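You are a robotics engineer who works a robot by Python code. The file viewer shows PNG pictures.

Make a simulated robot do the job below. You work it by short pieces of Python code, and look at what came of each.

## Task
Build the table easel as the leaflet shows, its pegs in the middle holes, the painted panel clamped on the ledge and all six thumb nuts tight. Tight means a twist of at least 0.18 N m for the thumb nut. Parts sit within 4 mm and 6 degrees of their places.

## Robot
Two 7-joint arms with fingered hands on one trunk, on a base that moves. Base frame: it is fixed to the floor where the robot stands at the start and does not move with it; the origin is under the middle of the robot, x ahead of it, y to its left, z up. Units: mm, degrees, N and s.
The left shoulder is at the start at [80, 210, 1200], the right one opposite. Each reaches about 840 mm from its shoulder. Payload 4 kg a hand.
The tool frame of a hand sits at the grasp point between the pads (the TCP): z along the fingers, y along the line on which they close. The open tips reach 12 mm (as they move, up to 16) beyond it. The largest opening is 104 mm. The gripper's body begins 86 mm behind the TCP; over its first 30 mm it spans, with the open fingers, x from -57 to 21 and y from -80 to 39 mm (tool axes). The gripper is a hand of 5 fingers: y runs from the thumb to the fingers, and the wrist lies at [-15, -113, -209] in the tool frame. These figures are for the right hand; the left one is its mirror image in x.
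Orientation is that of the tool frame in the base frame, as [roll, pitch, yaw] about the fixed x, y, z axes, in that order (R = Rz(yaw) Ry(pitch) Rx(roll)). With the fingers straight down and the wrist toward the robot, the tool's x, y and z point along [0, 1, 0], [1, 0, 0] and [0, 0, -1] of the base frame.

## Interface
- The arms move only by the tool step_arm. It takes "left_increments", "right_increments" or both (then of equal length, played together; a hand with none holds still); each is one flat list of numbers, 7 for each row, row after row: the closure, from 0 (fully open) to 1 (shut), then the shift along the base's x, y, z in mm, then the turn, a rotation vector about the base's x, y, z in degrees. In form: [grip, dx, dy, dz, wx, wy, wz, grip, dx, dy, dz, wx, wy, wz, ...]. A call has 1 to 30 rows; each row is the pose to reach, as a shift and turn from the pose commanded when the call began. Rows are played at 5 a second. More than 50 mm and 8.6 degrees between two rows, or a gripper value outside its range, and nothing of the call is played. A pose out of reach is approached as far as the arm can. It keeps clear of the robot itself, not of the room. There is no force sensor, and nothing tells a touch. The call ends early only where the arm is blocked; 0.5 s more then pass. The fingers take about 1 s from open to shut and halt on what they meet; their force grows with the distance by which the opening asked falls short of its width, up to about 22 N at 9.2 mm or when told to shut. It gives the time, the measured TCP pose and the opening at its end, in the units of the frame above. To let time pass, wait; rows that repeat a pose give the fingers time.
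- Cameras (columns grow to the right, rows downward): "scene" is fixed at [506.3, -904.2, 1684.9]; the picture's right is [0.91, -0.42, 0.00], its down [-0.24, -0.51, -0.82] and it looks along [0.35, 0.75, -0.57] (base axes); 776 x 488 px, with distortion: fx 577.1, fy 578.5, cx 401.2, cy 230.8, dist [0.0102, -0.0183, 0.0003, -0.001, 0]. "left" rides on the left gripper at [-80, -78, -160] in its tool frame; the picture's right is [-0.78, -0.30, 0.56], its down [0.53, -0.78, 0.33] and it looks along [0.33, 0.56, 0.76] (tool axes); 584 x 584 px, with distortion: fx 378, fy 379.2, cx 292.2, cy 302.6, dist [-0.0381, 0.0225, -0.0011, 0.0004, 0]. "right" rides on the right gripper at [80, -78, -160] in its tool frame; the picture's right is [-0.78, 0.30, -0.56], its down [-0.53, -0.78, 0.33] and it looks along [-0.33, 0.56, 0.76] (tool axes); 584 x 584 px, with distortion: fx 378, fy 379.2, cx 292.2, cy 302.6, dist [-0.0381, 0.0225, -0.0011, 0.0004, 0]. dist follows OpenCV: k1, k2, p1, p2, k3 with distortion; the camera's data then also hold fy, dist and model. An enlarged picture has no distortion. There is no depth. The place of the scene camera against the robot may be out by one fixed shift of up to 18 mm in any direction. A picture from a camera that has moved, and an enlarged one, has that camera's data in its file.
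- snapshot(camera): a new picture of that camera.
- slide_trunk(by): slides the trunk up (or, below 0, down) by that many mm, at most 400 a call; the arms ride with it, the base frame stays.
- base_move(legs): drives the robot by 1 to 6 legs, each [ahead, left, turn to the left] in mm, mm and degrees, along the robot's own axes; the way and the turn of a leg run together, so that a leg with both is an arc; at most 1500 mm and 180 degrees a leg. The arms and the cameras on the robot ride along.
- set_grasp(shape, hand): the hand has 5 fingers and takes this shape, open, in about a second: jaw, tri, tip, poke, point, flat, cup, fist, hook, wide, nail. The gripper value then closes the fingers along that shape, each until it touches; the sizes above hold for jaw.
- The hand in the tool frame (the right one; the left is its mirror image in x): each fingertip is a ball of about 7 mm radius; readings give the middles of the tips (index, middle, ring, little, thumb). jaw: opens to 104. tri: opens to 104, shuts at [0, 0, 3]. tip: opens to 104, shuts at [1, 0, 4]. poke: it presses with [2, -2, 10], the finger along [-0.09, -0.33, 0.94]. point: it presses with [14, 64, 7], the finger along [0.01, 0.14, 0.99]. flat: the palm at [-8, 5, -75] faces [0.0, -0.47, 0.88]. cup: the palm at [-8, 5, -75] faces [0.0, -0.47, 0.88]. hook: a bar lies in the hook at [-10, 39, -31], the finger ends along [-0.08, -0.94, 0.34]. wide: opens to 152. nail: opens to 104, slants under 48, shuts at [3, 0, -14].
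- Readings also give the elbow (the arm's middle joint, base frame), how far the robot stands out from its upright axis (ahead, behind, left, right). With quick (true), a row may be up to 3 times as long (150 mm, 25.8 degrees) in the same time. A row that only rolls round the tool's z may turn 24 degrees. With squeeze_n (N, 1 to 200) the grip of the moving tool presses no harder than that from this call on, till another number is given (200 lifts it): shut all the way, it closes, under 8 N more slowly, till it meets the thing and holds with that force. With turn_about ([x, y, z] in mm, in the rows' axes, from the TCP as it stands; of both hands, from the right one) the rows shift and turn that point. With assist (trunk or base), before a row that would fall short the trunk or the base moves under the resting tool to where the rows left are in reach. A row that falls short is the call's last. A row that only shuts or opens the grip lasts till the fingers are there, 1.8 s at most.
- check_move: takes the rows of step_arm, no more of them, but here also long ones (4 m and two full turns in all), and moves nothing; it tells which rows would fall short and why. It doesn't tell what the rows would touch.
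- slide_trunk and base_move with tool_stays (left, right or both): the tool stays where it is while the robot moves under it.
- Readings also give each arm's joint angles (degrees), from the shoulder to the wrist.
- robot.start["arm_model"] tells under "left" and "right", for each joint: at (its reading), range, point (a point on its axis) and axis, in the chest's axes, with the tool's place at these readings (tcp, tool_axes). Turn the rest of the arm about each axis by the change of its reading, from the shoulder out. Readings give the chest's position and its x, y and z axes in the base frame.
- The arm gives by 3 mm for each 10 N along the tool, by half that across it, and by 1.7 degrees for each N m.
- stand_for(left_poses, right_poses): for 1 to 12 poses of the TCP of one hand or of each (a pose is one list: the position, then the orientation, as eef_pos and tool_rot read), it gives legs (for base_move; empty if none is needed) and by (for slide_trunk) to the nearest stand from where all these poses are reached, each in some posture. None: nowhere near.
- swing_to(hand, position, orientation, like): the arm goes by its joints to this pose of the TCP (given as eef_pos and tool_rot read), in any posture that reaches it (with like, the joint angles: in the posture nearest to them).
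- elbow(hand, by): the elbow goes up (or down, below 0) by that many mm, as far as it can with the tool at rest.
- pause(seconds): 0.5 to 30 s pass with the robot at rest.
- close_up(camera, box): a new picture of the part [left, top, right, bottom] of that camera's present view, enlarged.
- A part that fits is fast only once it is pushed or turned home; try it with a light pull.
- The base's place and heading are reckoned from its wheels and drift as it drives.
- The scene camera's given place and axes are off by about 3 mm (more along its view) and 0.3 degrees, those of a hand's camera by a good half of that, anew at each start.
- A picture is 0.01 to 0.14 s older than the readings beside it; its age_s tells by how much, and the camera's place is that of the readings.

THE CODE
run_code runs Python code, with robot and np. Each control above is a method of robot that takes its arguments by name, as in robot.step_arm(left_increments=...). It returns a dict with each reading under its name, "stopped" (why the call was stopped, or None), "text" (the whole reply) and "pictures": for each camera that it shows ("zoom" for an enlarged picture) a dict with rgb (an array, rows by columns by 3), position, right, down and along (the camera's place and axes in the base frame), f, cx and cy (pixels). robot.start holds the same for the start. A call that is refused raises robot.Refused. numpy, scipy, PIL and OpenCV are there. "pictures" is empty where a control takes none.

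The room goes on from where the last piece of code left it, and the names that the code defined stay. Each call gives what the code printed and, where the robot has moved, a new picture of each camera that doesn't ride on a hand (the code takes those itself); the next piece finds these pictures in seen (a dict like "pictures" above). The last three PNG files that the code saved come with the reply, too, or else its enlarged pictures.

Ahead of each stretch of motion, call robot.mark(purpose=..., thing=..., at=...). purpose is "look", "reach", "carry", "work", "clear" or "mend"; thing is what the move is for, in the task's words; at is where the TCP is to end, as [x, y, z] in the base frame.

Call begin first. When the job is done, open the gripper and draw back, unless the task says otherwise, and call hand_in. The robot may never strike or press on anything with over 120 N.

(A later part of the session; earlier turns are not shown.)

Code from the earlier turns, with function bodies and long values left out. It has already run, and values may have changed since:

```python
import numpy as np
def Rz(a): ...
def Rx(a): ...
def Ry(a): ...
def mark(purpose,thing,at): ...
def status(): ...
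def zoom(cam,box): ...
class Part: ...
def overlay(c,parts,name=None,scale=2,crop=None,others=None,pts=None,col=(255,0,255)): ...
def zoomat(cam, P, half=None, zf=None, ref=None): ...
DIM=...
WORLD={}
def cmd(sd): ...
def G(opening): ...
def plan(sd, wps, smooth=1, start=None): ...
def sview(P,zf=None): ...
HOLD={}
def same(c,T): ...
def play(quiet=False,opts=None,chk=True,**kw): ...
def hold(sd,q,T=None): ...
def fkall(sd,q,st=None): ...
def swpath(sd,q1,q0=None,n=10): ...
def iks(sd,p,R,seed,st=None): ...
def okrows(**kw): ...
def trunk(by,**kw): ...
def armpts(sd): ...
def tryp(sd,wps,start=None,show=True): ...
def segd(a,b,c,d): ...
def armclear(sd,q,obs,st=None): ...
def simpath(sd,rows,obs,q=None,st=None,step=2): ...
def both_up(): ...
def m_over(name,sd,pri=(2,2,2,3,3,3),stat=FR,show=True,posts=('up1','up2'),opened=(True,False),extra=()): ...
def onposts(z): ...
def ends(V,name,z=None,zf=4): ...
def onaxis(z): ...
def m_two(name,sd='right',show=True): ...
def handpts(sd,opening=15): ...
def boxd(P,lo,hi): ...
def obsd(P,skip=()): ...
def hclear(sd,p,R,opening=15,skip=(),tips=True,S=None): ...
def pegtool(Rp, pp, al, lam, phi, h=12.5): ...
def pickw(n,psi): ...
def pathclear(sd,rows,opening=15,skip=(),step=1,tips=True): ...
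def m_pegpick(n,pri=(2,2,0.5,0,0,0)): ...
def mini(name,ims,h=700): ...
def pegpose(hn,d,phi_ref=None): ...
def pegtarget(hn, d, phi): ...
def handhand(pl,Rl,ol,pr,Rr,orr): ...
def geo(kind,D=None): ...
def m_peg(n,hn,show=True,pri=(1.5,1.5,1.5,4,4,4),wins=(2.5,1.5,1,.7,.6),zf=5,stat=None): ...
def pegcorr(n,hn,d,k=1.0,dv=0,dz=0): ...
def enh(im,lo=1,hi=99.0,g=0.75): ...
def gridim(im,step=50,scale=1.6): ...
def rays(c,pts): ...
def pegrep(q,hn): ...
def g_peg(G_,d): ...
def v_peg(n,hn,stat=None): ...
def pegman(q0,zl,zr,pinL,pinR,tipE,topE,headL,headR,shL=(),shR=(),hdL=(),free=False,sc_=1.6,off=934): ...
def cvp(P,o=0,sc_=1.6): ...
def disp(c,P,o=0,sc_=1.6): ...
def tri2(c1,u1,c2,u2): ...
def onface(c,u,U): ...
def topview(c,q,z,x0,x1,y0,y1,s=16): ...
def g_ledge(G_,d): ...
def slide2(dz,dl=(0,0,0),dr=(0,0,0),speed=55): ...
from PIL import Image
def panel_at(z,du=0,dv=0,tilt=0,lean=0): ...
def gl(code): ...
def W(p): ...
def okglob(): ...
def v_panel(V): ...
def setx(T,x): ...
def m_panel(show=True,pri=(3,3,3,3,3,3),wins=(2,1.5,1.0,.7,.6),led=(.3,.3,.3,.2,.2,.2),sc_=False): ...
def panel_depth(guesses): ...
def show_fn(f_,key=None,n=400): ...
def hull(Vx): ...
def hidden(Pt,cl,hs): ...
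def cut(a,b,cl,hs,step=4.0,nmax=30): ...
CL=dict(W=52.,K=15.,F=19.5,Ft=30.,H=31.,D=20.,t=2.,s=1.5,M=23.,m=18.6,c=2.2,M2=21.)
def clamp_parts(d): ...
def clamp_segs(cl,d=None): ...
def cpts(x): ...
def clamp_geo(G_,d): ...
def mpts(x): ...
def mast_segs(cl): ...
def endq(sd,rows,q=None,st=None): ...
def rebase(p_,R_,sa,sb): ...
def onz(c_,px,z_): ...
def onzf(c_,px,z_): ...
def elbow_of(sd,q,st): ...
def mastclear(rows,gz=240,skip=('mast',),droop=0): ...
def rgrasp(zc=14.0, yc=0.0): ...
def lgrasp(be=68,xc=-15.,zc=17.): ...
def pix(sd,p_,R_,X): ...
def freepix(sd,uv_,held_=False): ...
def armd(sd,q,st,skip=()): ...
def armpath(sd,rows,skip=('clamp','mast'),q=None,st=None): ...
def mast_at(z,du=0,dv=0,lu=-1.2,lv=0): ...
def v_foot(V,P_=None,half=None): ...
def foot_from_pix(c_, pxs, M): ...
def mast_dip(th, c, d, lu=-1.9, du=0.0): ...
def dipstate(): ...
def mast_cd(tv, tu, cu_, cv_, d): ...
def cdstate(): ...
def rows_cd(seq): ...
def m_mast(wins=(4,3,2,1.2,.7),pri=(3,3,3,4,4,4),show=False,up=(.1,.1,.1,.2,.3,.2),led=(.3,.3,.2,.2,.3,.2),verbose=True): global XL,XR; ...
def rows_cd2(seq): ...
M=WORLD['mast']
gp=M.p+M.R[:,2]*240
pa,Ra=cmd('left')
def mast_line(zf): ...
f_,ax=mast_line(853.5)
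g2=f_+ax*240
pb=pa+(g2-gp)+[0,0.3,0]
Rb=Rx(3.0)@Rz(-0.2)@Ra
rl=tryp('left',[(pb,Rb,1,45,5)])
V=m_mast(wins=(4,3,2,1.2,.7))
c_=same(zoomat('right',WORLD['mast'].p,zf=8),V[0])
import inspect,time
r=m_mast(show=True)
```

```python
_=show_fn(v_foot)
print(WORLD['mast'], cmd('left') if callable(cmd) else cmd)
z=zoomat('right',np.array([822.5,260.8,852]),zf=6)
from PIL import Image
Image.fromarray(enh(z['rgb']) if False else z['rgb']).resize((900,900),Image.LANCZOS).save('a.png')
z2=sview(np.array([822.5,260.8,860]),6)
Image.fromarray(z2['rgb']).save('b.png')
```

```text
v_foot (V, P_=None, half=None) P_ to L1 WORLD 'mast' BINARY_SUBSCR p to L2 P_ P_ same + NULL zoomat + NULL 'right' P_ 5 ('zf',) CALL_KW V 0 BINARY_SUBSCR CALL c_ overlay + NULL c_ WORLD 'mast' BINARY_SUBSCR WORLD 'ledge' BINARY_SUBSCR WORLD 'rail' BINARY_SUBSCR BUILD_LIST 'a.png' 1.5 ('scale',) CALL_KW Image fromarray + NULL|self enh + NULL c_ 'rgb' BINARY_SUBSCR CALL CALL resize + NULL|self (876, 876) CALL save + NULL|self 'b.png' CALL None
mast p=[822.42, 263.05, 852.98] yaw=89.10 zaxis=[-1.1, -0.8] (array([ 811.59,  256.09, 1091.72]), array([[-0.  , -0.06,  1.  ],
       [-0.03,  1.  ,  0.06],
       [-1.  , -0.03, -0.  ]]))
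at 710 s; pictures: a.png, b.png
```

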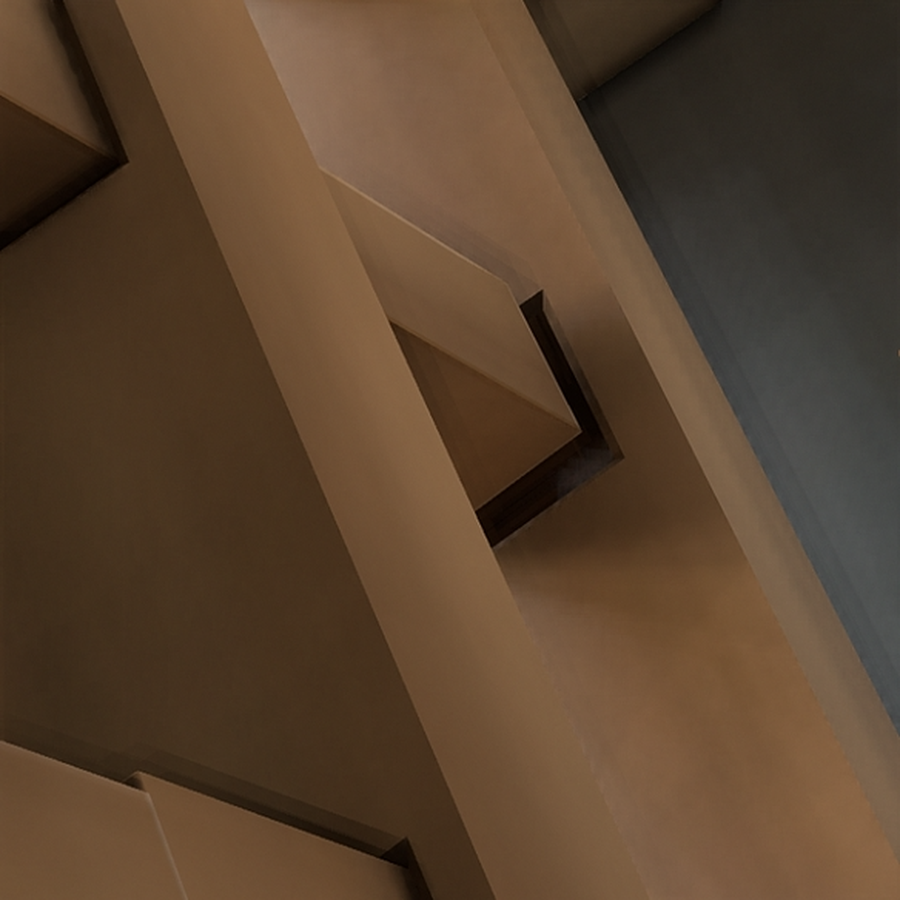

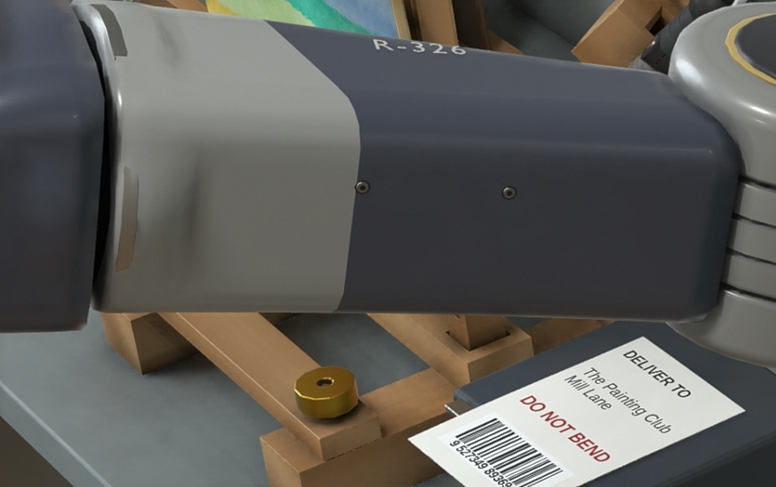

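```python
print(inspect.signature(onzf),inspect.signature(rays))
s=z['rgb'].shape[1]/900
def rr(c,px,py):
    d=np.array(c['along'])+np.array(c['right'])*(px-c['cx'])/c['f']+np.array(c['down'])*(py-c['cy'])/c['f']
    return np.array(c['position']),d/np.linalg.norm(d)
def onz_(c,px,py,zz):
    o,d=rr(c,px,py); return o+d*(zz-o[2])/d[2]
print(z['position'],z['rgb'].shape)
sk=[onz_(z,x*s,y*s,850) for x,y in [(624,457),(543,290)]]
print(sk,np.linalg.norm(sk[0]-sk[1]))
for zf in (850,851,852,853,854,856):
    ft=[onz_(z,x*s,y*s,zf) for x,y in [(581,432),(505,283)]]
    print(zf,(ft[0]+ft[1])/2-(sk[0]+sk[1])/2,np.linalg.norm(ft[0]-ft[1]))
```

```text
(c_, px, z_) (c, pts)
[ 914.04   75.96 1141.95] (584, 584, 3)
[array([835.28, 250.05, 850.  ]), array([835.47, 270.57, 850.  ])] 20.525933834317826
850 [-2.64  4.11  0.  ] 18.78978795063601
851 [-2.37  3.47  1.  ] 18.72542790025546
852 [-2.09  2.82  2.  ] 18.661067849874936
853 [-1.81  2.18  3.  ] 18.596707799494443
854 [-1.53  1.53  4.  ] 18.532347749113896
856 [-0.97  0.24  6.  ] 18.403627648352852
at 710 s; pictures: none, as the robot has not moved
```

```python
z3=zoomat('right',np.array([822,260.8,927]),zf=6)
Image.fromarray(enh(z3['rgb'])).resize((900,900),Image.LANCZOS).save('a.png')
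overlay(z3,[WORLD['mast'],WORLD['ledge']],'b.png',scale=1.5)
overlay(z,[WORLD['mast'],WORLD['rail'],WORLD['ledge']],'c.png',scale=1.5)
print(WORLD['ledge'],WORLD['rail'],WORLD['up1'],WORLD['up2'])
```

```text
ledge p=[822.06, 260.49, 903.72] yaw=-0.27 zaxis=[-2.0, 0.1] rail p=[822.48, 260.8, 830.22] yaw=-0.43 zaxis=[0.5, -0.1] up1 p=[822.24, 180.7, 804.38] yaw=-0.55 zaxis=[-0.8, 0.4] up2 p=[823.35, 340.8, 804.38] yaw=-0.60 zaxis=[-0.8, 0.5]
at 710 s; pictures: a.png, b.png, c.png
```

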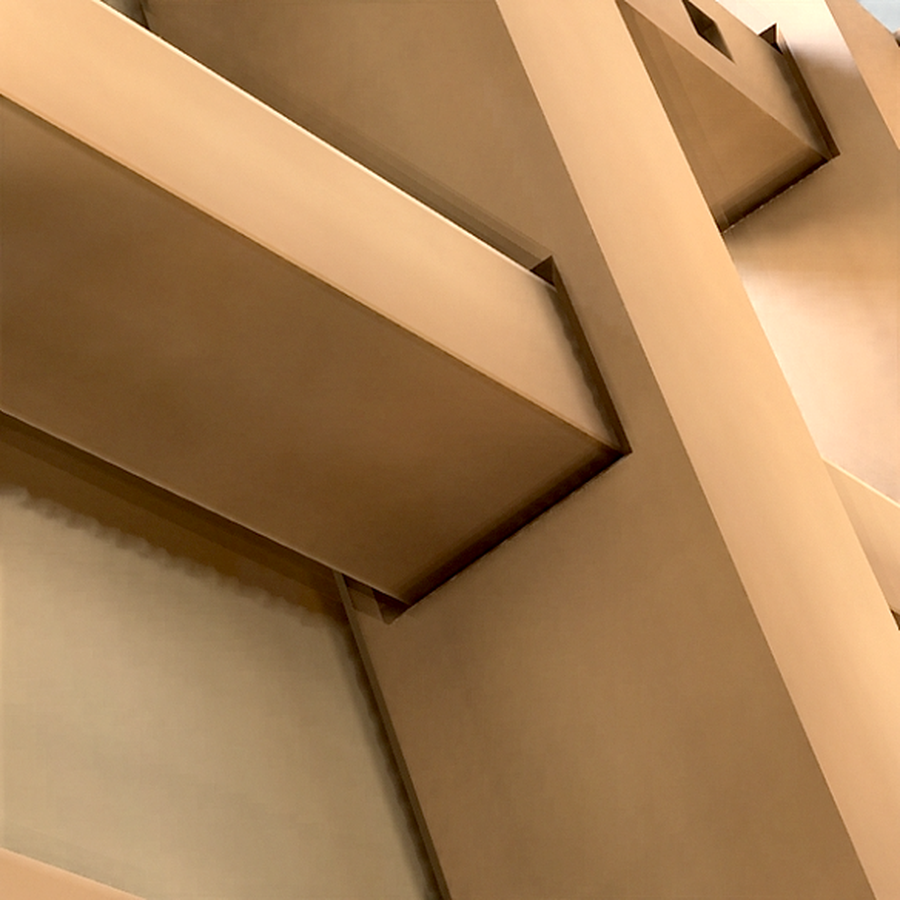

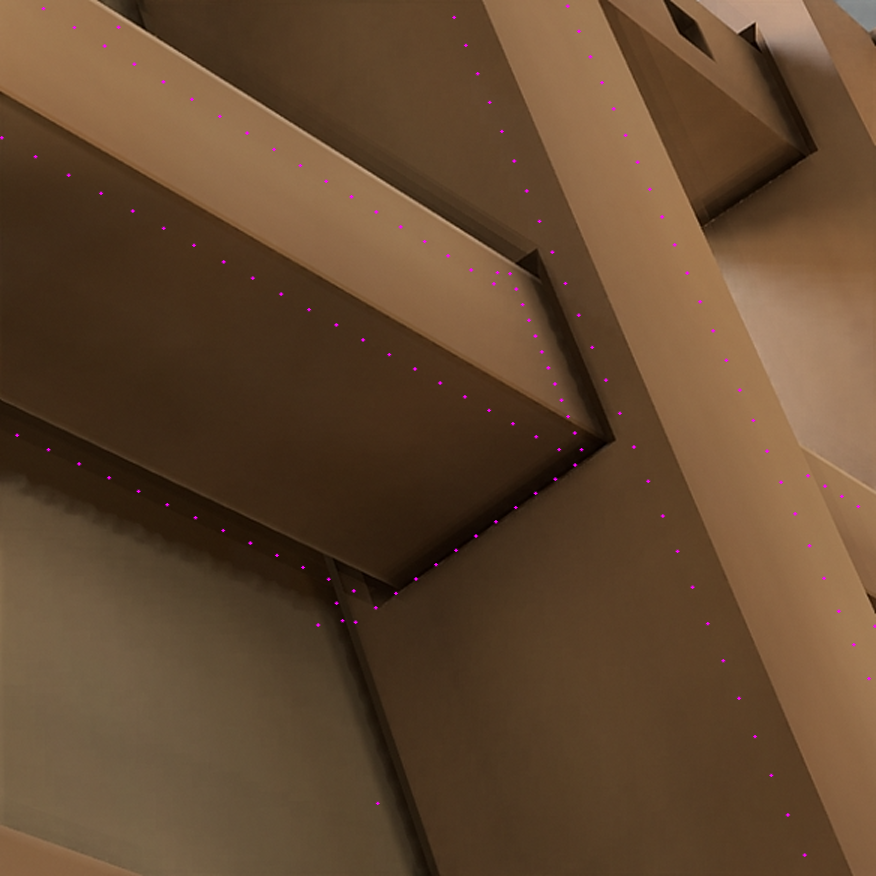

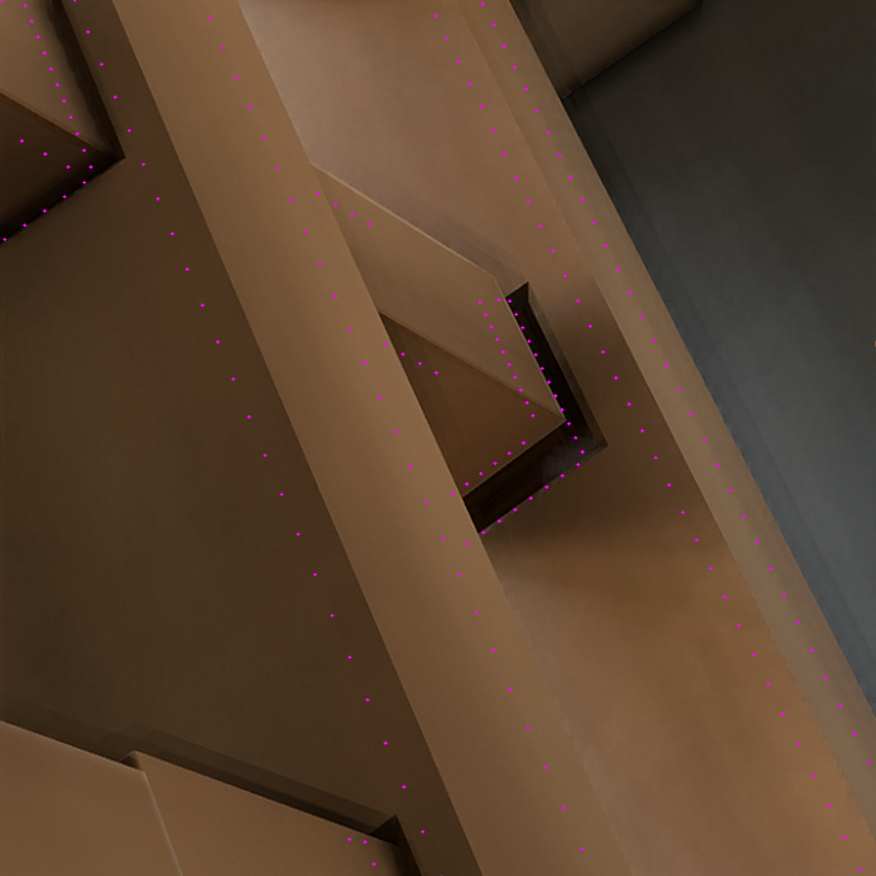

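```python
p0,R0=cmd('left')
piv=np.array([821.5,261.5,915.])
dR=Rx(-0.8)
p1=piv+dR@(p0-piv)+np.array([0,-0.5,0]); R1=dR@R0
mark('work','mast',p1+np.array([0,0,-7.]))
gL=1.0
rows=plan('left',[(p1+np.array([0,0,-1.5]),R1,gL,12,10),(p1+np.array([0,0,-7.]),R1,gL,12,10)])
print(len(rows), rows[0] if len(rows) else None)
```

```text
5 (array([ 811.59,  256.82, 1091.18]), array([[-0.  , -0.06,  1.  ],
       [-0.04,  1.  ,  0.06],
       [-1.  , -0.04, -0.  ]]), 1.0)
at 710 s; pictures: none, as the robot has not moved
```

```python
r=play(left=rows,opts=dict(squeeze_n=10))
z=zoomat('right',np.array([822.5,260.8,852]),zf=6)
Image.fromarray(enh(z['rgb'])).resize((900,900),Image.LANCZOS).save('a.png')
zl=zoom('left',(0,0,584,584)) if False else None
```

```text
left at [818.2, 260.1, 1084.5] off [6.7, 2.0, -0.3] [0.29, -0.04, 0.03] open 9.3 q [8, -8, -46, 122, -89, -78, 154] t 710.9
at 711 s; pictures: scene, a.png
```

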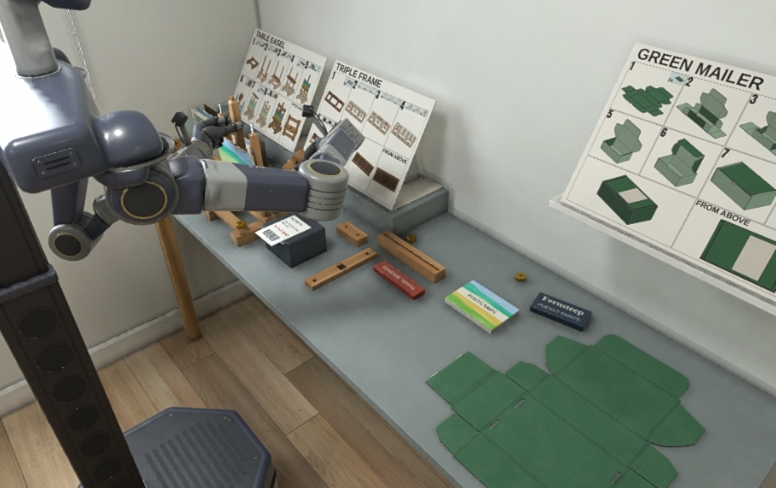

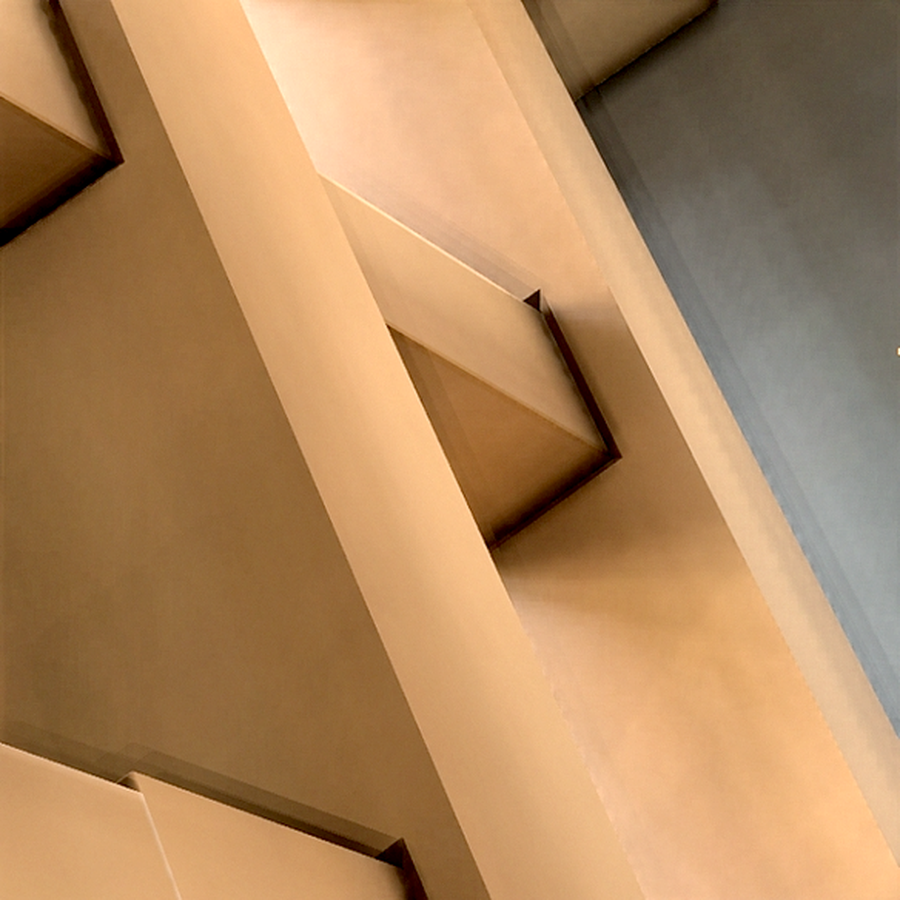

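```python
import cv2
Ptip=np.array([817.,260,1138])
s0=sview(Ptip,6)
l0=zoomat('left',np.array([817.,260,1135]),zf=4)
p0,R0=cmd('left')
mark('work','mast',p0+np.array([0,0,-13.]))
rows=plan('left',[(p0+np.array([0,0,-13.]),R0,gL,20,10)])
r=play(left=rows,opts=dict(squeeze_n=10))
s1=sview(Ptip,6)
l1=zoomat('left',np.array([817.,260,1122]),zf=4)
Image.fromarray(np.hstack([s0['rgb'],s1['rgb']])).save('a.png')
Image.fromarray(np.hstack([l0['rgb'],l1['rgb']])).save('b.png')
for c in (s0,s1): print(c['position'],c['f'],c['cx'],c['cy'])
for c in (l0,l1): print(c['position'],c['f'],c['cx'],c['cy'])
```

```text
left at [819.6, 261.2, 1074.1] off [8.0, 3.2, 2.3] [0.39, -0.19, 0.04] open 9.3 q [8, -10, -45, 120, -90, -76, 157] t 712.2
[  231.98 -1019.73  1682.35] 3470.1 1396.3 1006.0
[  231.98 -1019.73  1682.35] 3470.1 1396.3 1006.0
[ 663.29  175.52 1167.7 ] 1497.4 -83.4 211.3
[ 664.35  176.55 1157.3 ] 1498.3 -60.3 190.0
at 712 s; pictures: scene, a.png, b.png
```

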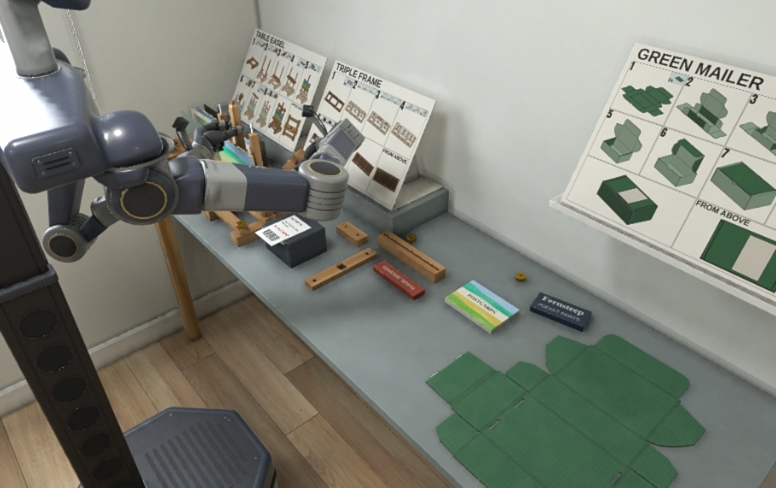

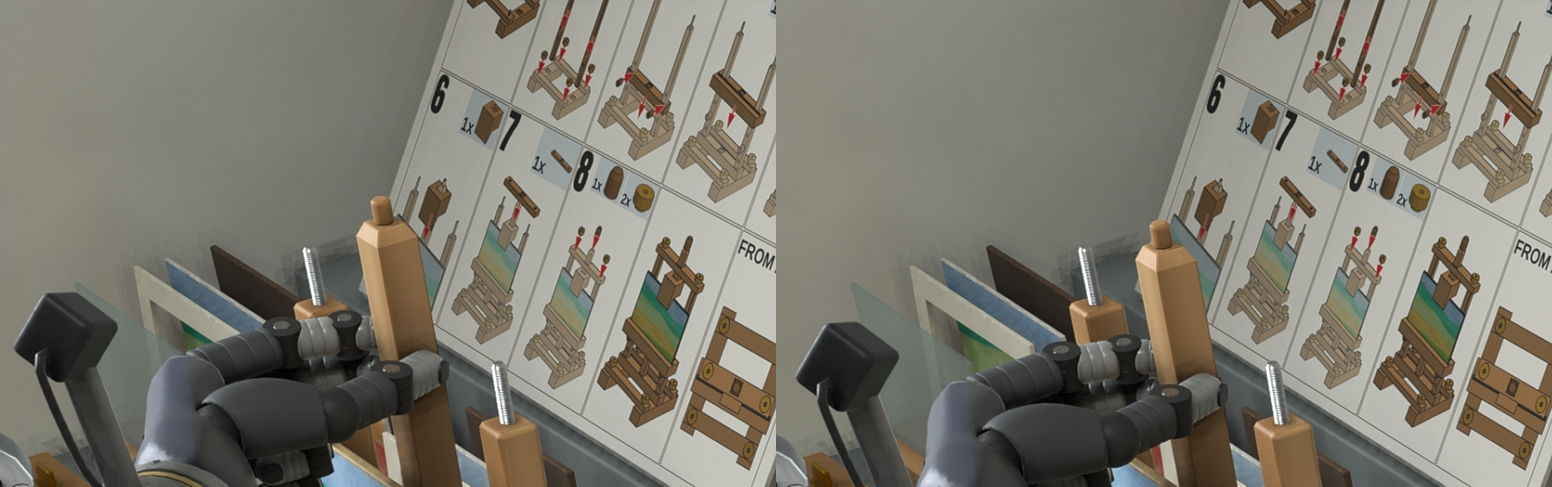

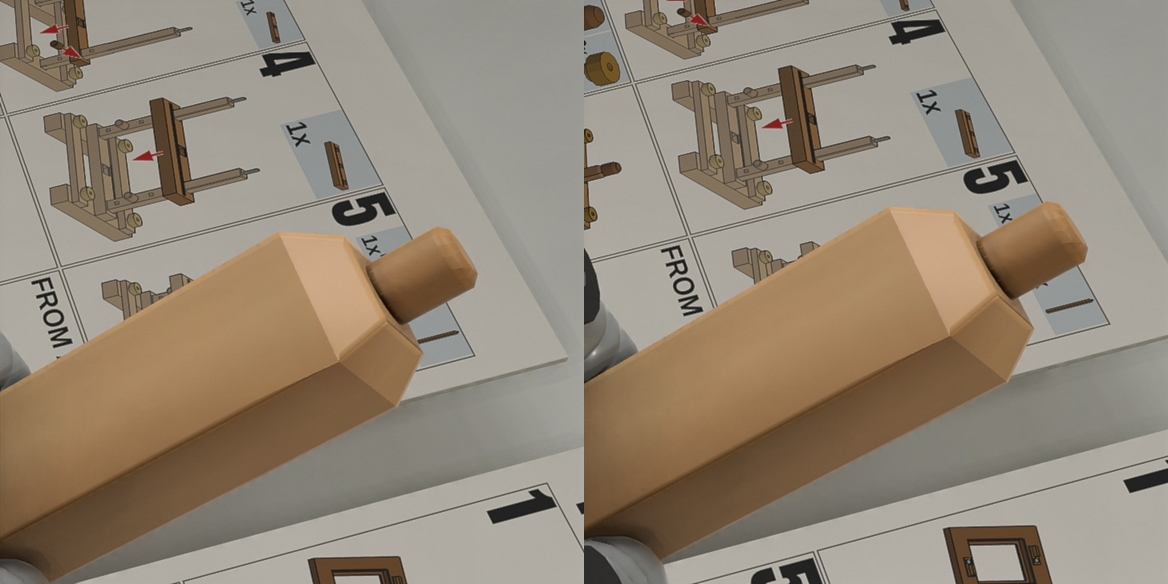

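```python
def shift_of(a,b,box):
    x0,y0,x1,y1=box
    A=cv2.cvtColor(a['rgb'],cv2.COLOR_RGB2GRAY).astype(np.float32);Bq=cv2.cvtColor(b['rgb'],cv2.COLOR_RGB2GRAY).astype(np.float32)
    t=A[y0:y1,x0:x1]; m=cv2.matchTemplate(Bq,t,cv2.TM_CCOEFF_NORMED); _,mv,_,l=cv2.minMaxLoc(m)
    def sub(a_,b_,c_): return 0.5*(a_-c_)/(a_-2*b_+c_)
    x,y=l
    dx=sub(m[y,x-1],m[y,x],m[y,x+1]);dy_=sub(m[y-1,x],m[y,x],m[y+1,x])
    return round(x+dx-x0,2),round(y+dy_-y0,2),round(mv,2)
print(shift_of(s0,s1,(360,192,410,262)))
p0,R0=cmd('left')
mark('work','mast',p0+np.array([0,0,-3.5]))
rows=[(p0,R0,gL)]*2+plan('left',[(p0+np.array([0,0,-3.5]),R0,gL,10,10)])
r=play(left=rows,opts=dict(squeeze_n=200))
s2=sview(Ptip,6)
print(shift_of(s1,s2,(364,216,414,286)))
l2=zoomat('left',np.array([817.,260,1122]),zf=4)
Image.fromarray(np.hstack([s1['rgb'],s2['rgb']])).save('a.png')
Image.fromarray(np.hstack([l1['rgb'],l2['rgb']])).save('b.png')
for c in (l1,l2): print(c['position'],c['f'],c['cx'],c['cy'])
```

```text
(np.float32(2.87), np.float32(23.84), 0.88)
left at [817.8, 259.9, 1073.6] off [6.2, 1.9, 5.3] [0.52, -0.45, 0.14] open 8.4 q [8, -10, -45, 120, -90, -76, 158] t 713.6
(np.float32(-3.85), np.float32(0.67), 0.93)
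[ 664.35  176.55 1157.3 ] 1498.3 -60.3 190.0
[ 661.99  175.4  1155.49] 1498.3 -70.7 197.2
at 714 s; pictures: scene, a.png, b.png
```

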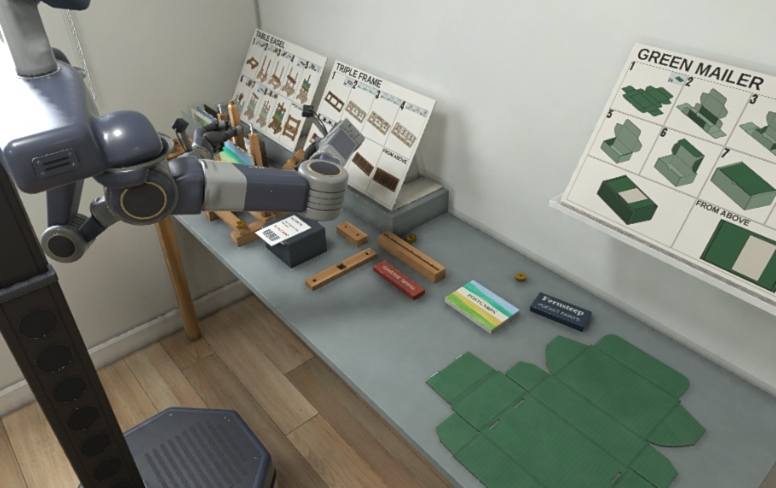

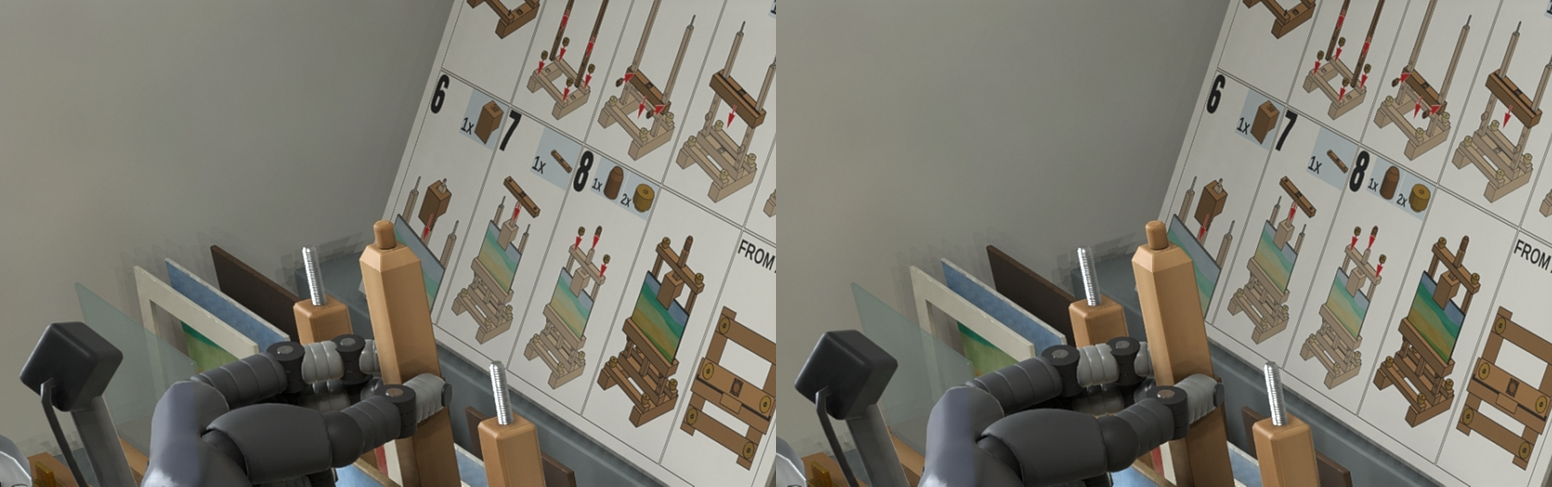

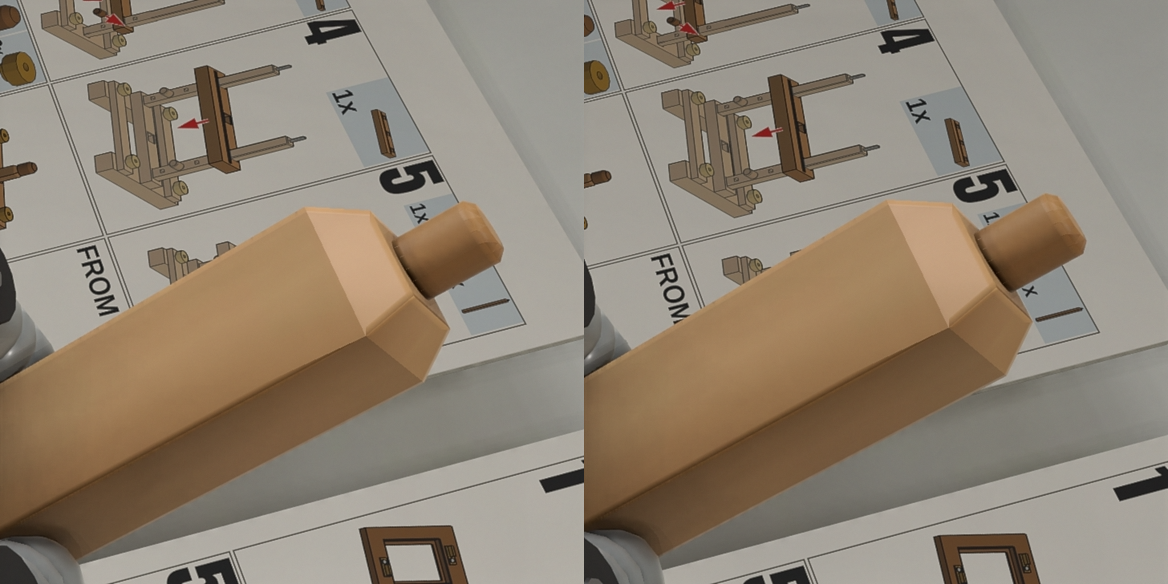

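```python
p0,R0=cmd('left')
mark('work','mast',p0+np.array([0,0,7.6]))
rows=plan('left',[(p0+np.array([0,0,7.6]),R0,gL,14,10)])
r=play(left=rows,opts=dict(squeeze_n=10))
s3=sview(Ptip,6)
print(shift_of(s2,s3,(360,216,410,286)))
```

```text
left at [817.4, 260.3, 1075.6] off [5.8, 2.3, -0.3] [0.3, 0.08, 0.03] open 9.5 q [8, -9, -45, 121, -90, -77, 157] t 714.8
(np.float32(2.57), np.float32(-4.0), 0.94)
at 715 s; pictures: scene, 6515_zoom.png
```

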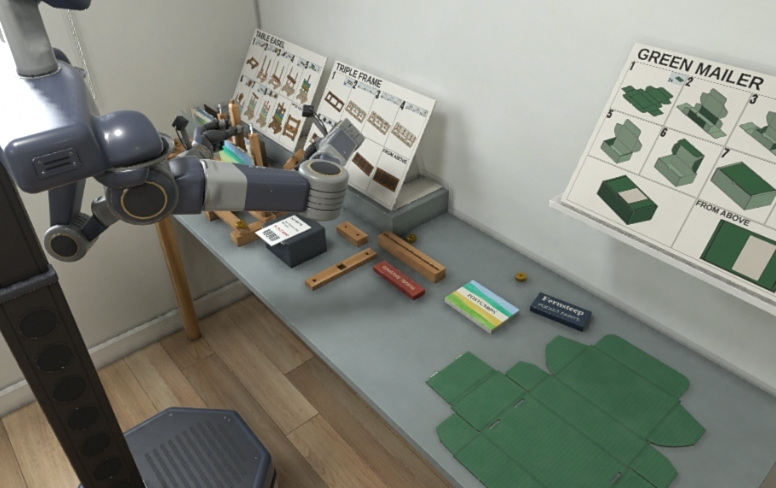

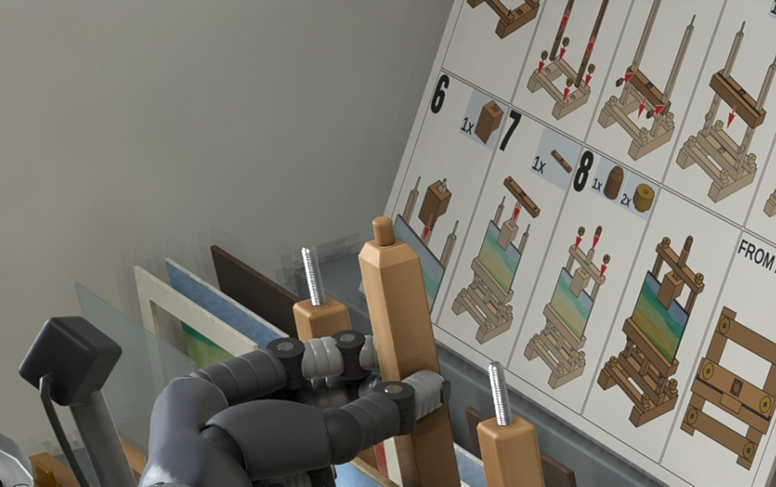

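```python
p0,R0=cmd('left')
pd=p0+np.array([0,0,-3.2])
mark('work','mast',pd)
rows=plan('left',[(pd,R0,gL,14,10)])
r=play(left=rows,opts=dict(squeeze_n=10))
s4=sview(Ptip,6)
print(shift_of(s2,s4,(360,216,410,286)))
mark('clear','mast',pd)
r=play(left=[(pd,R0,G(46))])
s5=sview(Ptip,6)
print(shift_of(s2,s5,(360,216,410,286)))
V=m_mast(show=True)
print(WORLD['mast'],WORLD['panel'],WORLD['ledge'])
```

```text
left at [818.1, 259.5, 1073.5] off [6.5, 1.4, 0.8] [0.29, -0.02, 0.03] open 9.5 q [8, -10, -45, 121, -90, -77, 157] t 715.6
(np.float32(1.68), np.float32(0.37), 0.96)
left at [818.0, 259.4, 1073.3] off [6.5, 1.4, 0.6] [0.29, -0.02, 0.03] open 47.3 q [8, -10, -45, 121, -90, -77, 157] t 717.2
(np.float32(3.27), np.float32(-0.76), 0.93)
  right [2.27, -1.17, 2.07, 0.1, -0.27, -0.12] {'up2': (81, 0.03), 'mast': (100, 0.19), 'ledge': (246, 0.04), 'up1': (121, 0.1), 'footA': (104, 0.08), 'bar1': (106, 0.1), 'rail': (326, 0.1), 'nut3': (162, 0.3), 'panel': (38, 0.07), 'footB': (70, 0.07), 'bar2': (7, 0.38), 'nut1': (1, 0.53), 'nut4': (3, 0.18)}
  left [-0.1, 4.39, -4.65, -0.24, -0.08, 0.17] {'up2': (31, 0.07), 'mast': (125, 0.1), 'panel': (54, 0.02), 'up1': (42, 0.12)}
  scene [0.0, 0.0, 0.0, 0.0, 0.0, 0.0] {'mast': (55, 0.17), 'panel': (105, 0.09), 'up1': (61, 0.11), 'up2': (15, 0.59), 'footA': (13, 0.71), 'footB': (18, 0.35), 'bar1': (2, 0.89), 'bar2': (65, 0.41), 'rail': (34, 0.82), 'nut1': (43, 0.55), 'nut2': (8, 0.63)}
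   mast [822.96, 262.97, 849.51] [-1.43, -0.29, 89.77] d [-0.73, 2.13, -3.48, -0.54, -0.31, 0.67] sd [0.17, 0.3, 0.24, 0.11, 0.06, 0.34]
   ledge [821.97, 260.45, 903.78] [-0.16, -2.18, -0.35] d [-0.09, -0.04, 0.06, -0.1, -0.14, -0.08] sd [0.1, 0.14, 0.16, 0.11, 0.17, 0.05]
   panel [804.43, 261.22, 908.33] [-0.03, -3.06, -0.48] d [-0.07, 0.11, -0.15, 0.06, -0.22, -0.07] sd [0.26, 0.2, 0.22, 0.08, 0.19, 0.07]
   up1 [822.31, 180.69, 804.39] [-0.36, -1.03, -0.57] d [0.0, -0.01, 0.01, -0.02, -0.2, -0.02] sd [0.08, 0.09, 0.09, 0.06, 0.04, 0.18]
   up2 [823.37, 340.82, 804.36] [-0.47, -0.85, -0.58] d [0.02, 0.01, -0.02, 0.02, -0.02, 0.01] sd [0.08, 0.1, 0.09, 0.1, 0.05, 0.18]
foot [ -1.09   2.67 -78.06] lean u,v [-1.43 -0.28] yaw -0.23
mast p=[822.96, 262.97, 849.51] yaw=89.77 zaxis=[-1.4, -0.3] panel p=[804.43, 261.22, 908.33] yaw=-0.48 zaxis=[-3.1, 0.1] ledge p=[821.97, 260.45, 903.78] yaw=-0.35 zaxis=[-2.2, 0.2]
at 717 s; pictures: scene, a.png, b.png, c.png
```

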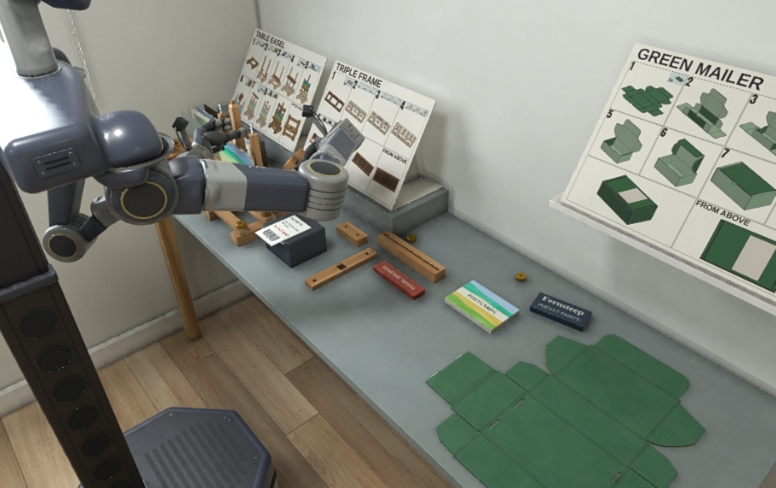

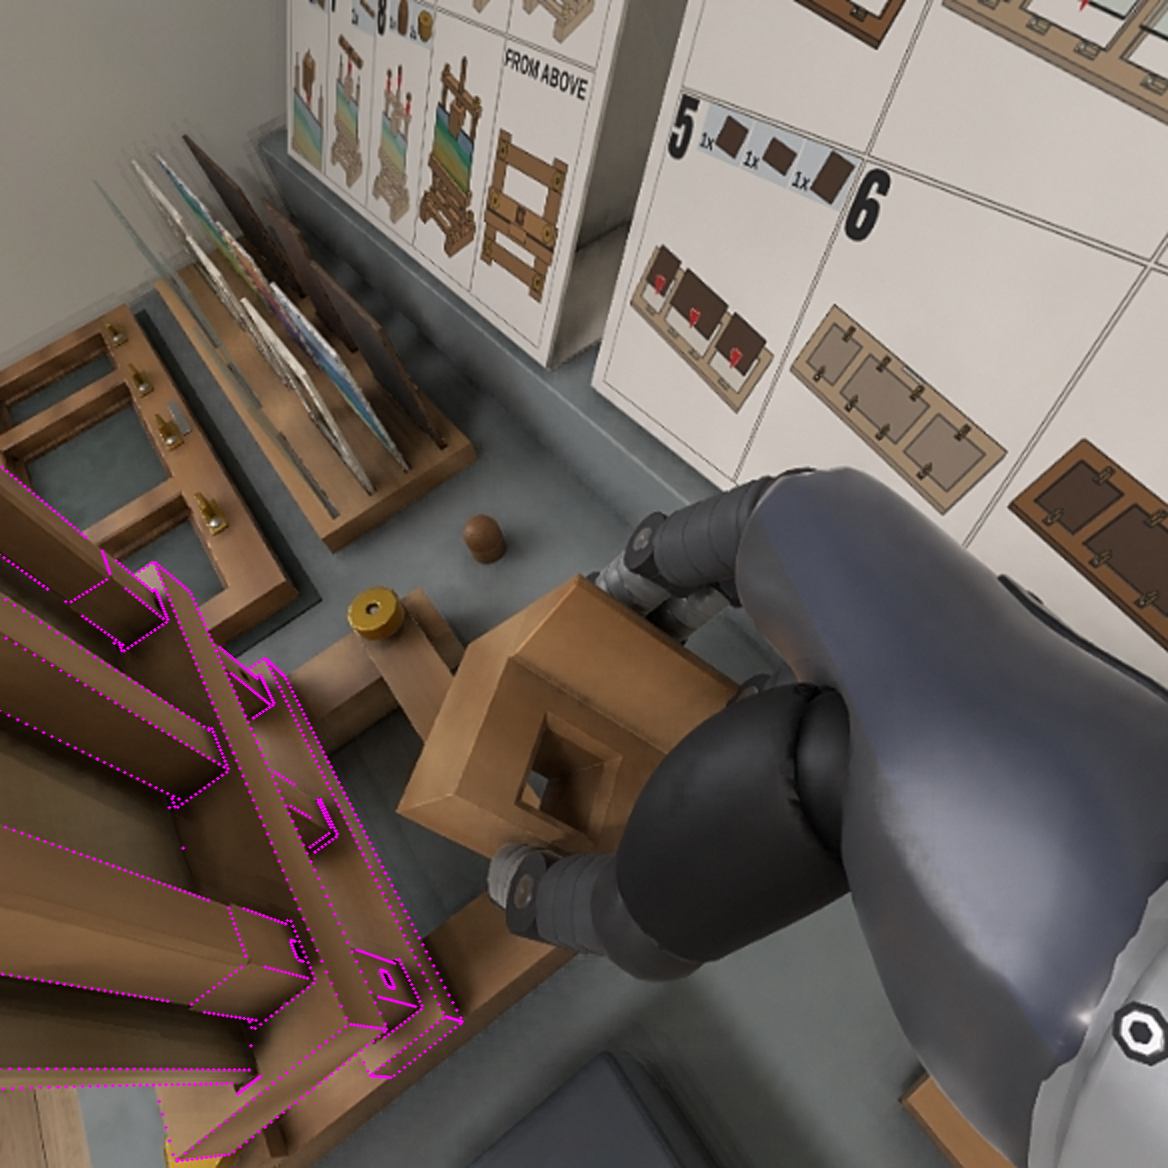

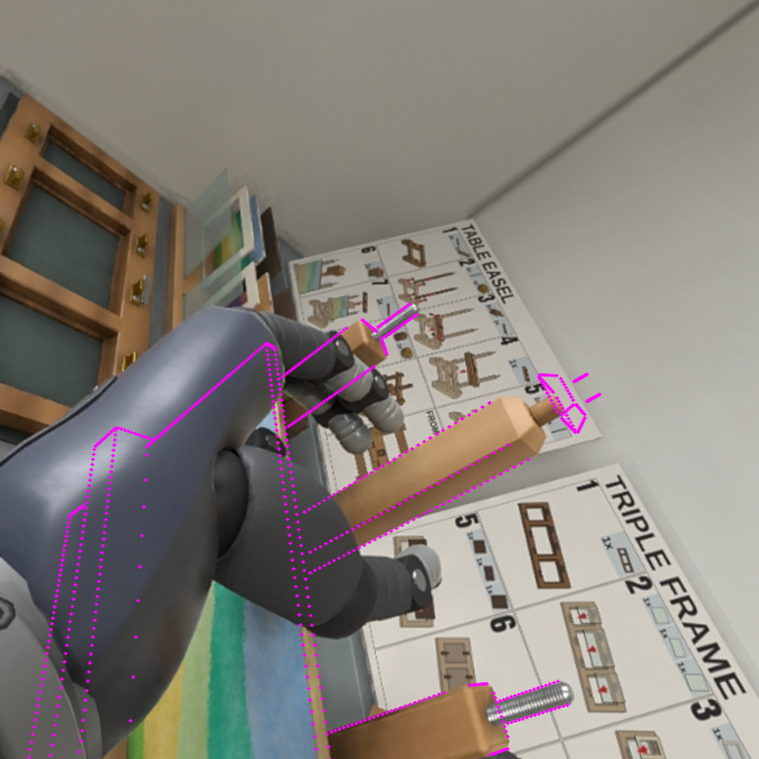

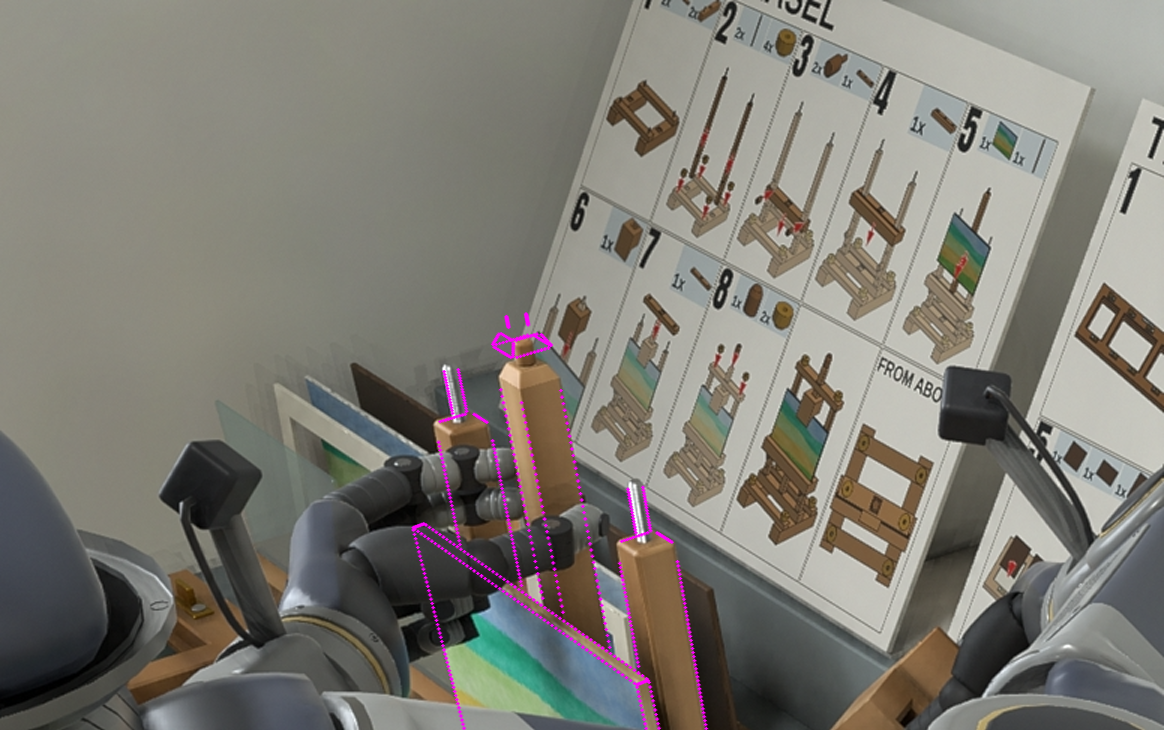

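```python
m_=WORLD['mast']; print([a for a in dir(m_) if not a.startswith('_')])
m_.p=np.array([822.5,260.8,835.2])
V=m_mast(show=True,pri=(0.5,0.5,2,2,2,2))
print(WORLD['mast'])
show_fn(lgrasp); show_fn(rgrasp); print(CL); print(HOLD)
```

```text
['R', 'copy', 'kind', 'name', 'p', 'w', 'yaw']
  right [2.48, -2.1, 2.56, -0.04, -0.35, -0.21] {'up2': (79, 0.06), 'mast': (101, 0.26), 'ledge': (240, 0.04), 'up1': (121, 0.09), 'footA': (104, 0.1), 'bar1': (108, 0.11), 'rail': (341, 0.12), 'nut3': (161, 0.28), 'panel': (38, 0.07), 'footB': (70, 0.08), 'bar2': (7, 0.47), 'nut1': (2, 0.63), 'nut4': (3, 0.02)}
  left [-2.25, 3.9, -5.49, -0.19, 0.24, 0.04] {'up2': (28, 0.22), 'mast': (229, 0.09), 'panel': (54, 0.03), 'up1': (38, 0.16)}
  scene [0.0, 0.0, 0.0, 0.0, 0.0, 0.0] {'mast': (89, 0.27), 'panel': (105, 0.1), 'up1': (60, 0.13), 'up2': (16, 0.21), 'footA': (13, 0.69), 'footB': (20, 0.36), 'bar1': (2, 0.76), 'bar2': (63, 0.39), 'rail': (35, 0.82), 'nut1': (42, 0.56), 'nut2': (8, 0.73)}
   mast [822.3, 262.9, 835.64] [-1.19, -0.32, 88.64] d [0.8, 2.04, 0.46, 0.04, 0.24, -1.13] sd [0.13, 0.23, 0.2, 0.11, 0.06, 0.3]
   ledge [821.81, 260.33, 903.76] [-0.2, -2.34, -0.35] d [-0.15, -0.12, -0.02, -0.04, -0.16, -0.01] sd [0.1, 0.14, 0.16, 0.11, 0.17, 0.05]
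   panel [804.38, 260.88, 908.47] [-0.06, -3.12, -0.46] d [-0.04, -0.34, 0.13, -0.03, -0.05, 0.02] sd [0.26, 0.19, 0.22, 0.08, 0.19, 0.07]
   up1 [822.35, 180.74, 804.39] [-0.2, -1.1, -0.56] d [0.01, -0.01, 0.0, 0.16, -0.07, 0.02] sd [0.08, 0.09, 0.09, 0.06, 0.04, 0.18]
   up2 [823.44, 340.82, 804.41] [-0.46, -0.99, -0.57] d [0.02, 0.0, 0.05, 0.01, -0.14, 0.01] sd [0.08, 0.1, 0.09, 0.09, 0.05, 0.18]
foot [ -2.31   2.8  -91.87] lean u,v [-1.2  -0.29] yaw -1.36
mast p=[822.3, 262.9, 835.64] yaw=88.64 zaxis=[-1.2, -0.3]
lgrasp (be=68, xc=-15.0, zc=17.0) np radians + NULL|self be CALL b np array + NULL|self np cos + NULL|self b CALL 0 np sin + NULL|self b CALL UNARY_NEGATIVE BUILD_LIST CALL z_ np array + NULL|self BUILD_LIST (0, 1.0, 0) LIST_EXTEND CALL y_ np c_ np cross + NULL|self y_, z_ CALL y_, z_ BUILD_TUPLE BINARY_SUBSCR R_ np array + NULL|self xc 1.5 zc BUILD_LIST CALL 3.5 z_ * - R_ BUILD_TUPLE RETURN_VALUE
rgrasp (zc=14.0, yc=0.0) np array + NULL|self BUILD_LIST (0, 1, 0) LIST_EXTEND BUILD_LIST (-1, 0, 0) LIST_EXTEND BUILD_LIST (0, 0, 1.0) LIST_EXTEND BUILD_LIST CALL T R_ np array + NULL|self -10.3 yc, zc 3.5 - BUILD_LIST CALL R_ BUILD_TUPLE RETURN_VALUE
{'W': 52.0, 'K': np.float64(15.988721624581464), 'F': np.float64(19.36301031807414), 'Ft': np.float64(33.599830556630856), 'H': np.float64(32.00965553600137), 'D': 23.0, 't': np.float64(2.714680184791078), 's': 1.5, 'M': 24.2, 'm': 19.2, 'c': 2.2, 'M2': 19.2}
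{'left': ('mast', 'mast', array([240.79,   3.61,   9.72]), array([[-0.02,  0.02, -1.  ],
       [ 1.  ,  0.07, -0.01],
       [ 0.07, -1.  , -0.02]])), 'right': ('clamp', 'clamp', array([ 2.78, -9.46, -7.85]), array([[-0.03,  1.  ,  0.  ],
       [-1.  , -0.03, -0.02],
       [-0.02, -0.  ,  1.  ]]))}
at 717 s; pictures: a.png, b.png, c.png
```

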